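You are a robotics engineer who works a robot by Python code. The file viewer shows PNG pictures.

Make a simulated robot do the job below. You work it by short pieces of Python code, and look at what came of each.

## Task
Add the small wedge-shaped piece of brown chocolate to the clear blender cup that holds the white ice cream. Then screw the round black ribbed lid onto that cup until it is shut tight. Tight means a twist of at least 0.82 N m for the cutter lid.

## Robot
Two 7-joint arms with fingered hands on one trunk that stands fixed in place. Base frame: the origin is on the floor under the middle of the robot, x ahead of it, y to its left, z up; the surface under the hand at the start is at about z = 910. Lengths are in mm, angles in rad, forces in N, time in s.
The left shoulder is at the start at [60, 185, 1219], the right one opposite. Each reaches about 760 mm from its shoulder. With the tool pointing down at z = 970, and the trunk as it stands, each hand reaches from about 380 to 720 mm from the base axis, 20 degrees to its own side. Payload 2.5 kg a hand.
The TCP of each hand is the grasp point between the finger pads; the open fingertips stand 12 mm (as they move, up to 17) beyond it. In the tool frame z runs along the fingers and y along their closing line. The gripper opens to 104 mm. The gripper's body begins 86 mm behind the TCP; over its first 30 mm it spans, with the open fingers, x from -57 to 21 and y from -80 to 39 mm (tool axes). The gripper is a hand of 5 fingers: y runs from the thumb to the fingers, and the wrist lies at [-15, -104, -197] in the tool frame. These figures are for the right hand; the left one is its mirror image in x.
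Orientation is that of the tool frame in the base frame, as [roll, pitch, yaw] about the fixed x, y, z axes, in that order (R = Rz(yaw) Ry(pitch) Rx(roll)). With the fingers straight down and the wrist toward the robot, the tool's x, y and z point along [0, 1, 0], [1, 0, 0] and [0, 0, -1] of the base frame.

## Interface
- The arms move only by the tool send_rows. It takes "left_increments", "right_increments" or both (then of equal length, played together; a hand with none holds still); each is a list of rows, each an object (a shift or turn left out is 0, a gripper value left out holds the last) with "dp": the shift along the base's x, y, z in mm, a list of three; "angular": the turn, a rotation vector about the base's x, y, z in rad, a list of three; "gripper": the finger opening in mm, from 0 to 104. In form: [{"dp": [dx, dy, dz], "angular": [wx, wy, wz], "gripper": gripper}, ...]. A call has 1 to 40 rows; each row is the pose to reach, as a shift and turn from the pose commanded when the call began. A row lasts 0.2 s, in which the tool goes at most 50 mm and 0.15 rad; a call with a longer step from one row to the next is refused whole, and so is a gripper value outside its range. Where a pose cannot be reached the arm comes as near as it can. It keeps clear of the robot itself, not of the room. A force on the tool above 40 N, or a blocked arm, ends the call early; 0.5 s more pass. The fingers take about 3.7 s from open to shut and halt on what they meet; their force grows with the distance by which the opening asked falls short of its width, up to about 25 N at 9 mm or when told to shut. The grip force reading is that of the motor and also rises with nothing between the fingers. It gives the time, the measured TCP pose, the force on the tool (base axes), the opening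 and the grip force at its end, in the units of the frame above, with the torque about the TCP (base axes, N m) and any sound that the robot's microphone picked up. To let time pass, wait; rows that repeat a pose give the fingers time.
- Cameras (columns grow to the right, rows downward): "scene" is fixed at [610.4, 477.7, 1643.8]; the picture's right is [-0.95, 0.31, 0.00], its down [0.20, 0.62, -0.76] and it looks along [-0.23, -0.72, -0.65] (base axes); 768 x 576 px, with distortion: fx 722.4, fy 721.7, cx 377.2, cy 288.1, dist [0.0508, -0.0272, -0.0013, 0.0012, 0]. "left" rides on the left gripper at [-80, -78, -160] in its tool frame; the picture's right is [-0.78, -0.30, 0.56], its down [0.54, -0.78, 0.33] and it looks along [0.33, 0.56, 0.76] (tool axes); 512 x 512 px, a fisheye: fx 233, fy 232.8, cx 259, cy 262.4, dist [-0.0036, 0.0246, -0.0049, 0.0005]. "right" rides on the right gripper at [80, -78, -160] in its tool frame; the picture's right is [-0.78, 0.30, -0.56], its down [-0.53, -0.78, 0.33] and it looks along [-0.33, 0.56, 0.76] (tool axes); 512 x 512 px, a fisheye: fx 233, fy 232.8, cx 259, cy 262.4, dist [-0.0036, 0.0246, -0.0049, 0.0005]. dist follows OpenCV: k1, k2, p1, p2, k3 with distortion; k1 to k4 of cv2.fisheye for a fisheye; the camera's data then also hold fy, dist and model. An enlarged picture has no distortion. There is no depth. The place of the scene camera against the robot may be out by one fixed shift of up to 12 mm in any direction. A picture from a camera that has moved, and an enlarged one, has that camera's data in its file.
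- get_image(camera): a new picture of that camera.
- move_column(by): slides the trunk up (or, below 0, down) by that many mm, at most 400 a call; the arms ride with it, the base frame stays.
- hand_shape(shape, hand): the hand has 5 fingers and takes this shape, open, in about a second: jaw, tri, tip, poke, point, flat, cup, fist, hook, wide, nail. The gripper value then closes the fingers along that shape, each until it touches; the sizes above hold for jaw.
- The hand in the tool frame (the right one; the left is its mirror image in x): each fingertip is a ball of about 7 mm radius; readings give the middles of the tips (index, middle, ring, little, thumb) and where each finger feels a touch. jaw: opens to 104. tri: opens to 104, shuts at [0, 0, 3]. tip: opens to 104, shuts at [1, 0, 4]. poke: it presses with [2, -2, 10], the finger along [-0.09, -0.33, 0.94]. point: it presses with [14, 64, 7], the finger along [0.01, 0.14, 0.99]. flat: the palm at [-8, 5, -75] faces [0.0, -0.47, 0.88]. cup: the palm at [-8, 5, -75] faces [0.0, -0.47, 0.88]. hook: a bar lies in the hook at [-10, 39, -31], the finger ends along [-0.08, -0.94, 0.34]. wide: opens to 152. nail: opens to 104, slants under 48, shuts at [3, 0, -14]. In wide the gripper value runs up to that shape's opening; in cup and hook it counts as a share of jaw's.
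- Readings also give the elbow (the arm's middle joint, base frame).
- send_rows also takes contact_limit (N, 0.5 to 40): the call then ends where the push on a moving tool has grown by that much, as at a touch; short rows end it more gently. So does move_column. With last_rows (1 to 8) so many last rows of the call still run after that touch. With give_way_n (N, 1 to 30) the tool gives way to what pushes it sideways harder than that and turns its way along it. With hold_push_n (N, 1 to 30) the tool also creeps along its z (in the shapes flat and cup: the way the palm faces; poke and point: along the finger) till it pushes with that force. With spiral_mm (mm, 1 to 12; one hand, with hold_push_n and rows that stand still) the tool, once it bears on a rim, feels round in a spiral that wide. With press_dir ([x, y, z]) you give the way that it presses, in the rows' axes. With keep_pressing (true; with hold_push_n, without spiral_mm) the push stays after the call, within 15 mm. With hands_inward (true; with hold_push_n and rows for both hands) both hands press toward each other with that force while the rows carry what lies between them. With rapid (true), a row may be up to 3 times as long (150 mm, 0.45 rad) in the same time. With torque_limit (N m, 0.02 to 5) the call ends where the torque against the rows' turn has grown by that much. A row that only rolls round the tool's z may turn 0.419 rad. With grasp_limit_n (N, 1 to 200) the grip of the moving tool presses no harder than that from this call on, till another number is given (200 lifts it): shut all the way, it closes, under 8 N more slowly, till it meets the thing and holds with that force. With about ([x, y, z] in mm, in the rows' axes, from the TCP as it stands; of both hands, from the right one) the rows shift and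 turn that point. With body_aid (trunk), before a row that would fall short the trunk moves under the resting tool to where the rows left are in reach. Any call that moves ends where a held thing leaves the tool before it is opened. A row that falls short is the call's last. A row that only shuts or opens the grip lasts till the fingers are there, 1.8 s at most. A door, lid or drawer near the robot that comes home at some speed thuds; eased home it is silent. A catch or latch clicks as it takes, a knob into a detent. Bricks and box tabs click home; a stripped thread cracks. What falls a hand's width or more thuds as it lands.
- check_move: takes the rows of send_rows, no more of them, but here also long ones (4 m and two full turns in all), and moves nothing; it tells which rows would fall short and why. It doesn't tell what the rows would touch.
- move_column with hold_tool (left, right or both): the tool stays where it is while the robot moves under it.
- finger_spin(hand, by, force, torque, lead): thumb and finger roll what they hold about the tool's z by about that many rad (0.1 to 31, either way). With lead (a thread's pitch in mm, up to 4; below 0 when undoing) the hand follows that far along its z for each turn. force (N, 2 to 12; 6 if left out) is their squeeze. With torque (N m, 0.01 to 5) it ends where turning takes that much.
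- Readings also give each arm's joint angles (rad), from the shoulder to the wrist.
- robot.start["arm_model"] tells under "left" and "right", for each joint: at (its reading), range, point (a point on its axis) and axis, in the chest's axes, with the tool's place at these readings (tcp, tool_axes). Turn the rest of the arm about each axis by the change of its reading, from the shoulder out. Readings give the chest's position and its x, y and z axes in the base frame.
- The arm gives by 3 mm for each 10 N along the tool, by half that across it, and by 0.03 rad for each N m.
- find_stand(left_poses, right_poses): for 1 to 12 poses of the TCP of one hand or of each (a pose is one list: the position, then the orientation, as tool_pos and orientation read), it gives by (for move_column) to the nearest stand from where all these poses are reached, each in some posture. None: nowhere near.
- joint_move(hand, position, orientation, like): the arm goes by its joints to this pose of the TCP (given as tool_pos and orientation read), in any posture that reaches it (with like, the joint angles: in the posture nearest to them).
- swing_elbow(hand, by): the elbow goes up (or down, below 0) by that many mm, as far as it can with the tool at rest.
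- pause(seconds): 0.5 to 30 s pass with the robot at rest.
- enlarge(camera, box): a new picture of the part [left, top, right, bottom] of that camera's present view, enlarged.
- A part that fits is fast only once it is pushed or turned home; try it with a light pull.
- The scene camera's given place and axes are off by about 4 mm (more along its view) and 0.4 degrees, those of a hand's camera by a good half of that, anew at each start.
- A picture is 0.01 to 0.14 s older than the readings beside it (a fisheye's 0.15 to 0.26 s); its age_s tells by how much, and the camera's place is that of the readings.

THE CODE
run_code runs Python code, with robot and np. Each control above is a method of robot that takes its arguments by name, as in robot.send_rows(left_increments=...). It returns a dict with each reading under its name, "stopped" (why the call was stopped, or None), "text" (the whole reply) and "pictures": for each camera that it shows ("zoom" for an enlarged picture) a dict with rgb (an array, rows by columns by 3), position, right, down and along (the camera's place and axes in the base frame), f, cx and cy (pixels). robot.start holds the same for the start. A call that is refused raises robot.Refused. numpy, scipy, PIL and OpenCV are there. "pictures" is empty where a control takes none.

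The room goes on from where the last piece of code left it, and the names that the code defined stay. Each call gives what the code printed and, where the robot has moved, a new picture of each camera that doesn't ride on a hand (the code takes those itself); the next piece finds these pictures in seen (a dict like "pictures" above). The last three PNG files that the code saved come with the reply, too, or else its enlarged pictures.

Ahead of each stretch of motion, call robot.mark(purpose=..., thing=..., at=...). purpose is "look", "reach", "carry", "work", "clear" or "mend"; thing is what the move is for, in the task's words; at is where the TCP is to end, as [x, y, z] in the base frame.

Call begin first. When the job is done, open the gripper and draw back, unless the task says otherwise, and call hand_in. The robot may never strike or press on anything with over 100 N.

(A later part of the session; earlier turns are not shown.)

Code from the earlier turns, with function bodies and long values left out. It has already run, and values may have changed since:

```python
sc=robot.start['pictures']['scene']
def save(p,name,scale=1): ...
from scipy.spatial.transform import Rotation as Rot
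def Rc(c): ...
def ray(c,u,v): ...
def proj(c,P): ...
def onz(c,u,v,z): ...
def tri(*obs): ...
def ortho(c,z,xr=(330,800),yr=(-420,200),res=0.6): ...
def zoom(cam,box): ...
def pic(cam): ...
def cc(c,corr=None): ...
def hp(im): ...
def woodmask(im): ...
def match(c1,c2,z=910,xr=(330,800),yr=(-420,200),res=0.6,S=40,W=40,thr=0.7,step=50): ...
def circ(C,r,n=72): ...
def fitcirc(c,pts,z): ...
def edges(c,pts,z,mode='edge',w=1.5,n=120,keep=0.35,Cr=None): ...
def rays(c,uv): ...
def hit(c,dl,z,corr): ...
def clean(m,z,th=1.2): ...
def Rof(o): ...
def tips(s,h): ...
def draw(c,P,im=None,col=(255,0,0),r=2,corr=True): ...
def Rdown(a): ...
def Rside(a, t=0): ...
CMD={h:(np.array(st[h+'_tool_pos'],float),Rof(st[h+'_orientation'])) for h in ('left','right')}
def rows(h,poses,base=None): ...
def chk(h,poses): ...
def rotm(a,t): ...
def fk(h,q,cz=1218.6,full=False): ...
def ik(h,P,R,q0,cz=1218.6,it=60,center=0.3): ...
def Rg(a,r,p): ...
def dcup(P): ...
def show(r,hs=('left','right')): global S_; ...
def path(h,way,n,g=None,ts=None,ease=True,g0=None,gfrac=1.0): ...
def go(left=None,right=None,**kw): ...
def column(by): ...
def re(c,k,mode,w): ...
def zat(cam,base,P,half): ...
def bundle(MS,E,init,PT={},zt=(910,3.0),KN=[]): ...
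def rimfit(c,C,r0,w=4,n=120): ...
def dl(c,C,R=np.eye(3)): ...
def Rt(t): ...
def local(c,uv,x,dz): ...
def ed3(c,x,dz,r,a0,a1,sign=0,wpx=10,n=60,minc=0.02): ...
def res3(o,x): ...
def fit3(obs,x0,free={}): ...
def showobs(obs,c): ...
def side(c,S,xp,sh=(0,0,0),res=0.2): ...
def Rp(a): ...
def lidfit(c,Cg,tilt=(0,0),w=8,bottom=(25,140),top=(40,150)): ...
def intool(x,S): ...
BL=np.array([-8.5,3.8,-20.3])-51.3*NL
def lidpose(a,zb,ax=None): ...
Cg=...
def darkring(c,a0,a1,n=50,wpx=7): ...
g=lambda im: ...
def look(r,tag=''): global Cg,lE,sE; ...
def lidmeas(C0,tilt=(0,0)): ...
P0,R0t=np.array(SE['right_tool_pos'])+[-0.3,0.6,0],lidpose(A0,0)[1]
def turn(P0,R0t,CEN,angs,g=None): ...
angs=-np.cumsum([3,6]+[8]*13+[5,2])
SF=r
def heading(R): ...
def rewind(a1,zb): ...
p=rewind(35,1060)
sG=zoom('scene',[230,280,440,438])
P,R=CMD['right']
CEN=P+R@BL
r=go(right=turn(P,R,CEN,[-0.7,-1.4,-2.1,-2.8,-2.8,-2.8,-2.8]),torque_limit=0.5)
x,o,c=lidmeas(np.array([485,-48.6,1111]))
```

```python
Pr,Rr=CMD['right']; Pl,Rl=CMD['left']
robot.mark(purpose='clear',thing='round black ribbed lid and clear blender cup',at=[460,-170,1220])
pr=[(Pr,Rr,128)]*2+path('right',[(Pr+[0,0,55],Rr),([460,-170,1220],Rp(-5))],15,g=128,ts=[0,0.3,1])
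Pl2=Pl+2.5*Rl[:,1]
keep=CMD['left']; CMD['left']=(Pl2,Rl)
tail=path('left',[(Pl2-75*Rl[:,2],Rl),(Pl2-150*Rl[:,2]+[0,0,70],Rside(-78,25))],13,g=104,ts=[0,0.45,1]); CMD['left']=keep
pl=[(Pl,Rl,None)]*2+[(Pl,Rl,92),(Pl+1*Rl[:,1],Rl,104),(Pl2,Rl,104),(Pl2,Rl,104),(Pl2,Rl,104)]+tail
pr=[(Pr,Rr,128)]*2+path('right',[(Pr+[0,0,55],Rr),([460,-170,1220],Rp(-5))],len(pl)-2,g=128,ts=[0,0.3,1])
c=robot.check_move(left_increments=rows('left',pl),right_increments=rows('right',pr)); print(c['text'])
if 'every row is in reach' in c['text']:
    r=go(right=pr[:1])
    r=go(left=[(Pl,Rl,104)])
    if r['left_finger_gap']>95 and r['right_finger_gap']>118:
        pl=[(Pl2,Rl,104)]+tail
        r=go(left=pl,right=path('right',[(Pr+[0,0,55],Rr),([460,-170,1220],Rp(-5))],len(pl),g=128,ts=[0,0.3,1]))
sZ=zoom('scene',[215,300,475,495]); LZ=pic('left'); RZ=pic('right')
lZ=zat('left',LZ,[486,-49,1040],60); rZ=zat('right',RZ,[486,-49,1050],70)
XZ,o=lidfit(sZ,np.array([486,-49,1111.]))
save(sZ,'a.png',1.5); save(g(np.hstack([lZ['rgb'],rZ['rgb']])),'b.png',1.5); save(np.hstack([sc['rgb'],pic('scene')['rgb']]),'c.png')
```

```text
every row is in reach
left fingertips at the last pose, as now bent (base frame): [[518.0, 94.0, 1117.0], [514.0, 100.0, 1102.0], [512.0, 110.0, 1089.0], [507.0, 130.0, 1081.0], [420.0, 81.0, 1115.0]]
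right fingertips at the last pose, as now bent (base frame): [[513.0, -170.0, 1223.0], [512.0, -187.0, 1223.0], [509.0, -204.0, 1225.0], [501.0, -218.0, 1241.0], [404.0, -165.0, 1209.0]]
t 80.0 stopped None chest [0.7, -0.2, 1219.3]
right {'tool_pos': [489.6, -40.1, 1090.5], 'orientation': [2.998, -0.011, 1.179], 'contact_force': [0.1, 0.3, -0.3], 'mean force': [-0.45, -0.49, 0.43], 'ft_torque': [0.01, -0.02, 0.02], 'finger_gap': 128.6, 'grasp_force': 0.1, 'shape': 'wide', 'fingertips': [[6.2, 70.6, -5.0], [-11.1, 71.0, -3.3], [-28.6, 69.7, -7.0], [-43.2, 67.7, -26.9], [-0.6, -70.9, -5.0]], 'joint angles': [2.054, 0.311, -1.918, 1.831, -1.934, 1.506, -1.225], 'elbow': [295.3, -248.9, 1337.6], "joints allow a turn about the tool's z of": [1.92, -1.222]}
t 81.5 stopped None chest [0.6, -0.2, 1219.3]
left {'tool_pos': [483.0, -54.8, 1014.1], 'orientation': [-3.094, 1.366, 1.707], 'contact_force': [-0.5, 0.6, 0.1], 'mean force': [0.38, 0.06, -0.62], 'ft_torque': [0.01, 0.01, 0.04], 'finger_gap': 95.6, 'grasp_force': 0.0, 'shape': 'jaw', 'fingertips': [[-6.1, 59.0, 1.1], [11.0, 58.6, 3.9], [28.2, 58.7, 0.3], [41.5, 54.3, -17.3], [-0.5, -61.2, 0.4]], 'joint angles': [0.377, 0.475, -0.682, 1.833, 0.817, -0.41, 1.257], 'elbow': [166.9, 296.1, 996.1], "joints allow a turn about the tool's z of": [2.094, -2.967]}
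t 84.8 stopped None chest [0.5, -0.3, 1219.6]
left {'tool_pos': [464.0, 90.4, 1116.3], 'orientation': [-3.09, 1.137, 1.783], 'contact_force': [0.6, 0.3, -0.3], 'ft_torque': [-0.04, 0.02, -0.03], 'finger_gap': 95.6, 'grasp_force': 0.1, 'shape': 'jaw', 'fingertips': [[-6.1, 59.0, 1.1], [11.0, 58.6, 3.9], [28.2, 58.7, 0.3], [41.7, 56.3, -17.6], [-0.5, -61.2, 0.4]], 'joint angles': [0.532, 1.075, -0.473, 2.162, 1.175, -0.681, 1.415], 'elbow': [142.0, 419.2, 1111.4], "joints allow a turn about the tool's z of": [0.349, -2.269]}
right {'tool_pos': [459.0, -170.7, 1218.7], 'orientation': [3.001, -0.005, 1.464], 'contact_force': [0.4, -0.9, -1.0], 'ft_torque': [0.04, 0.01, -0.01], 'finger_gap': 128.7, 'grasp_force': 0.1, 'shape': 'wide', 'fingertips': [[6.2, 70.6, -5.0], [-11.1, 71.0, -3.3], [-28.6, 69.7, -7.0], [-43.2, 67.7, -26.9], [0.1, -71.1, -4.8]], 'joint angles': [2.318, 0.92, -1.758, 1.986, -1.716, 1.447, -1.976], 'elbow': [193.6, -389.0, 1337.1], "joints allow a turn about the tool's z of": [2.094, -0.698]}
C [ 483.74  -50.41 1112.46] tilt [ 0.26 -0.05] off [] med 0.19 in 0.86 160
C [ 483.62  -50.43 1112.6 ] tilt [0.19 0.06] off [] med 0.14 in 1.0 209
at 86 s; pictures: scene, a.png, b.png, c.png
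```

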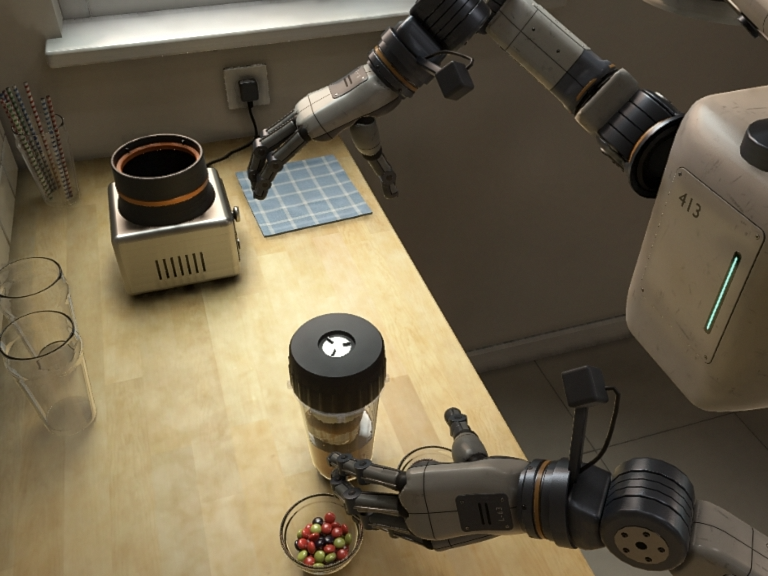

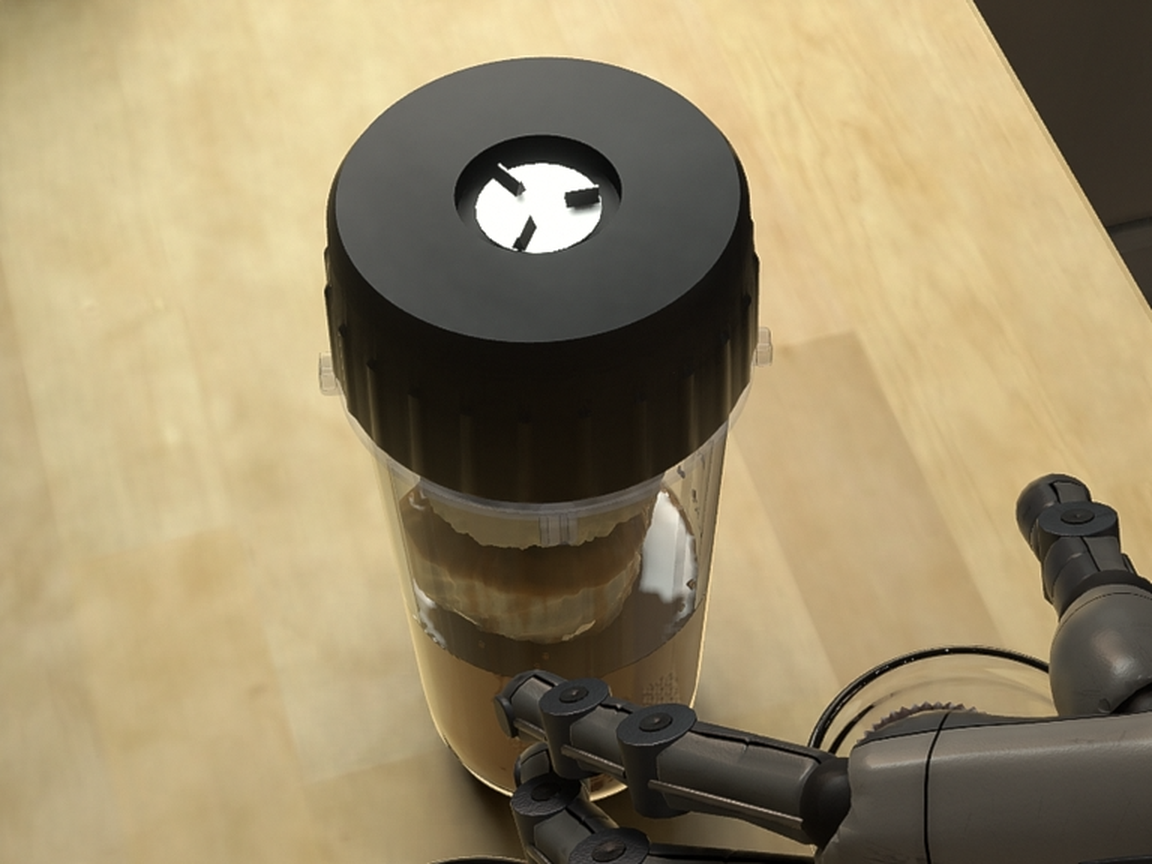

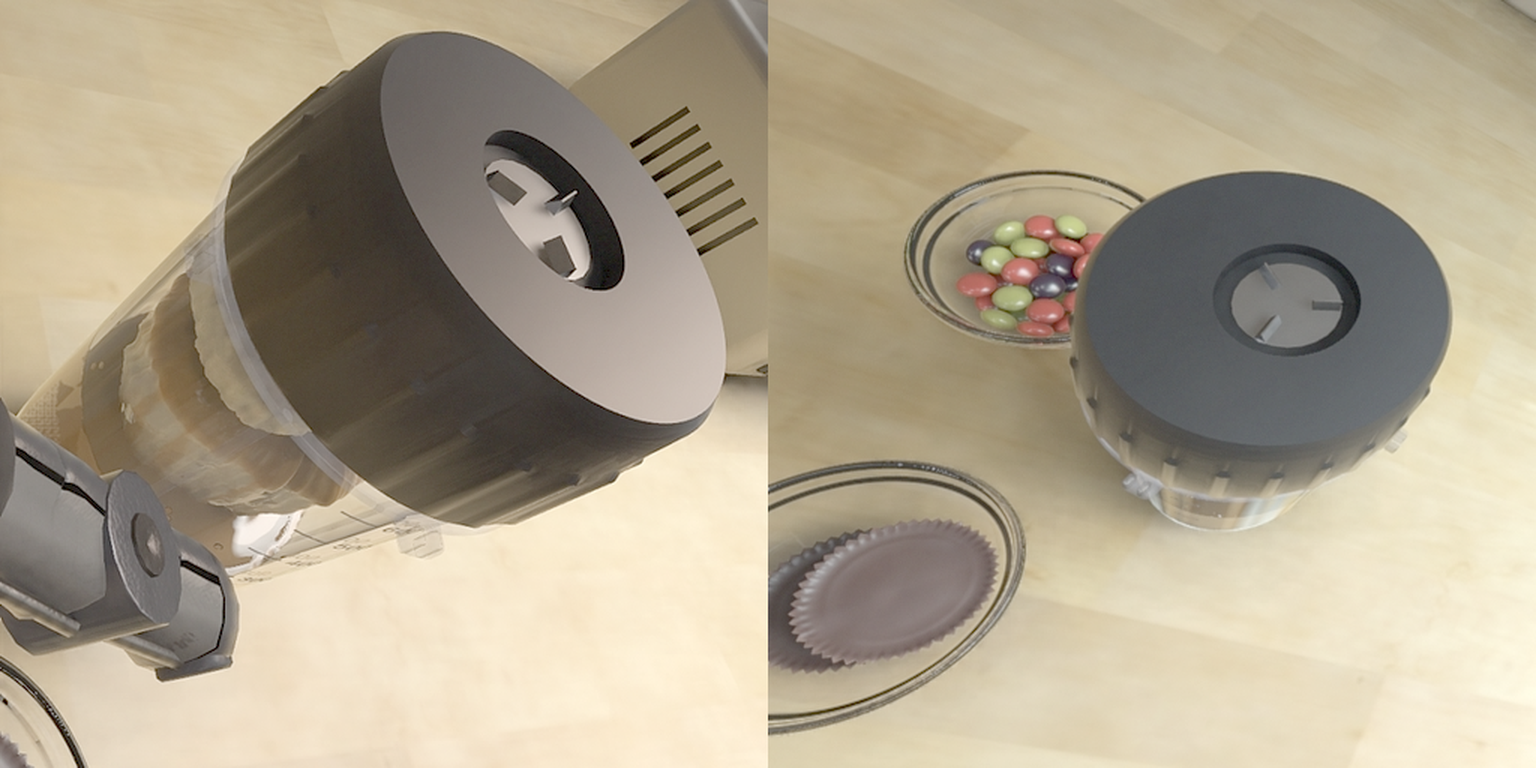

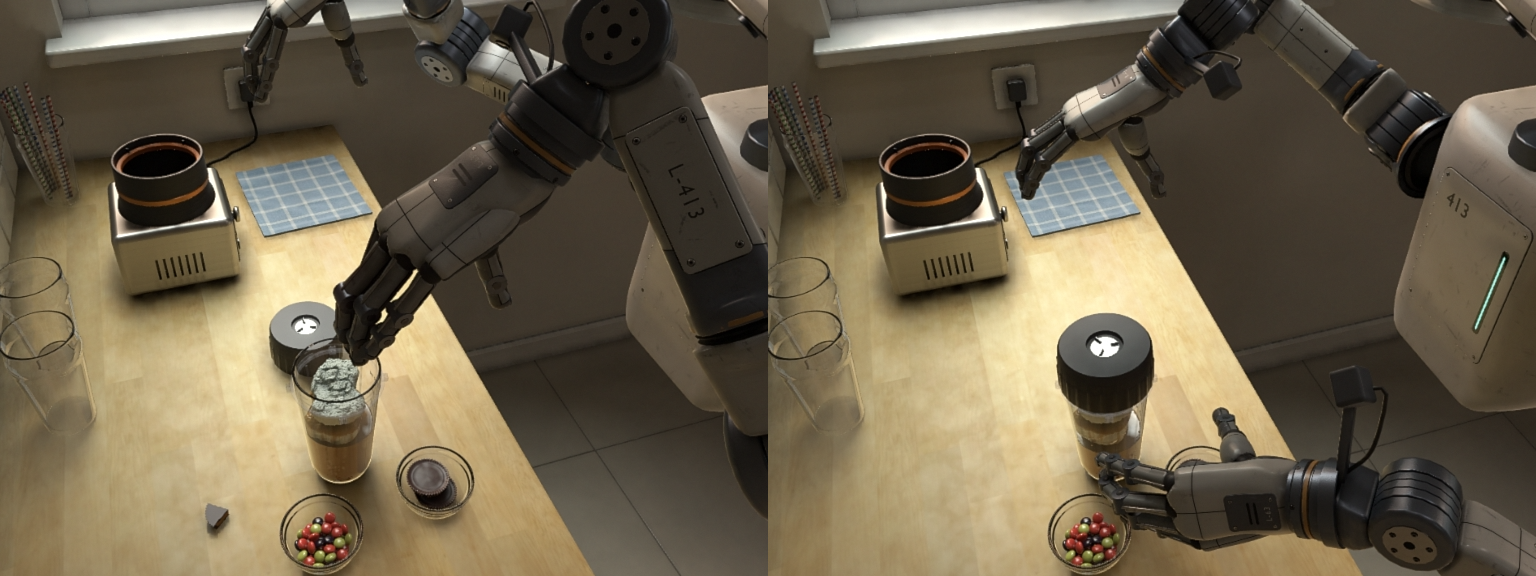

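Request:
hand_in()

```text
Handed in.
```

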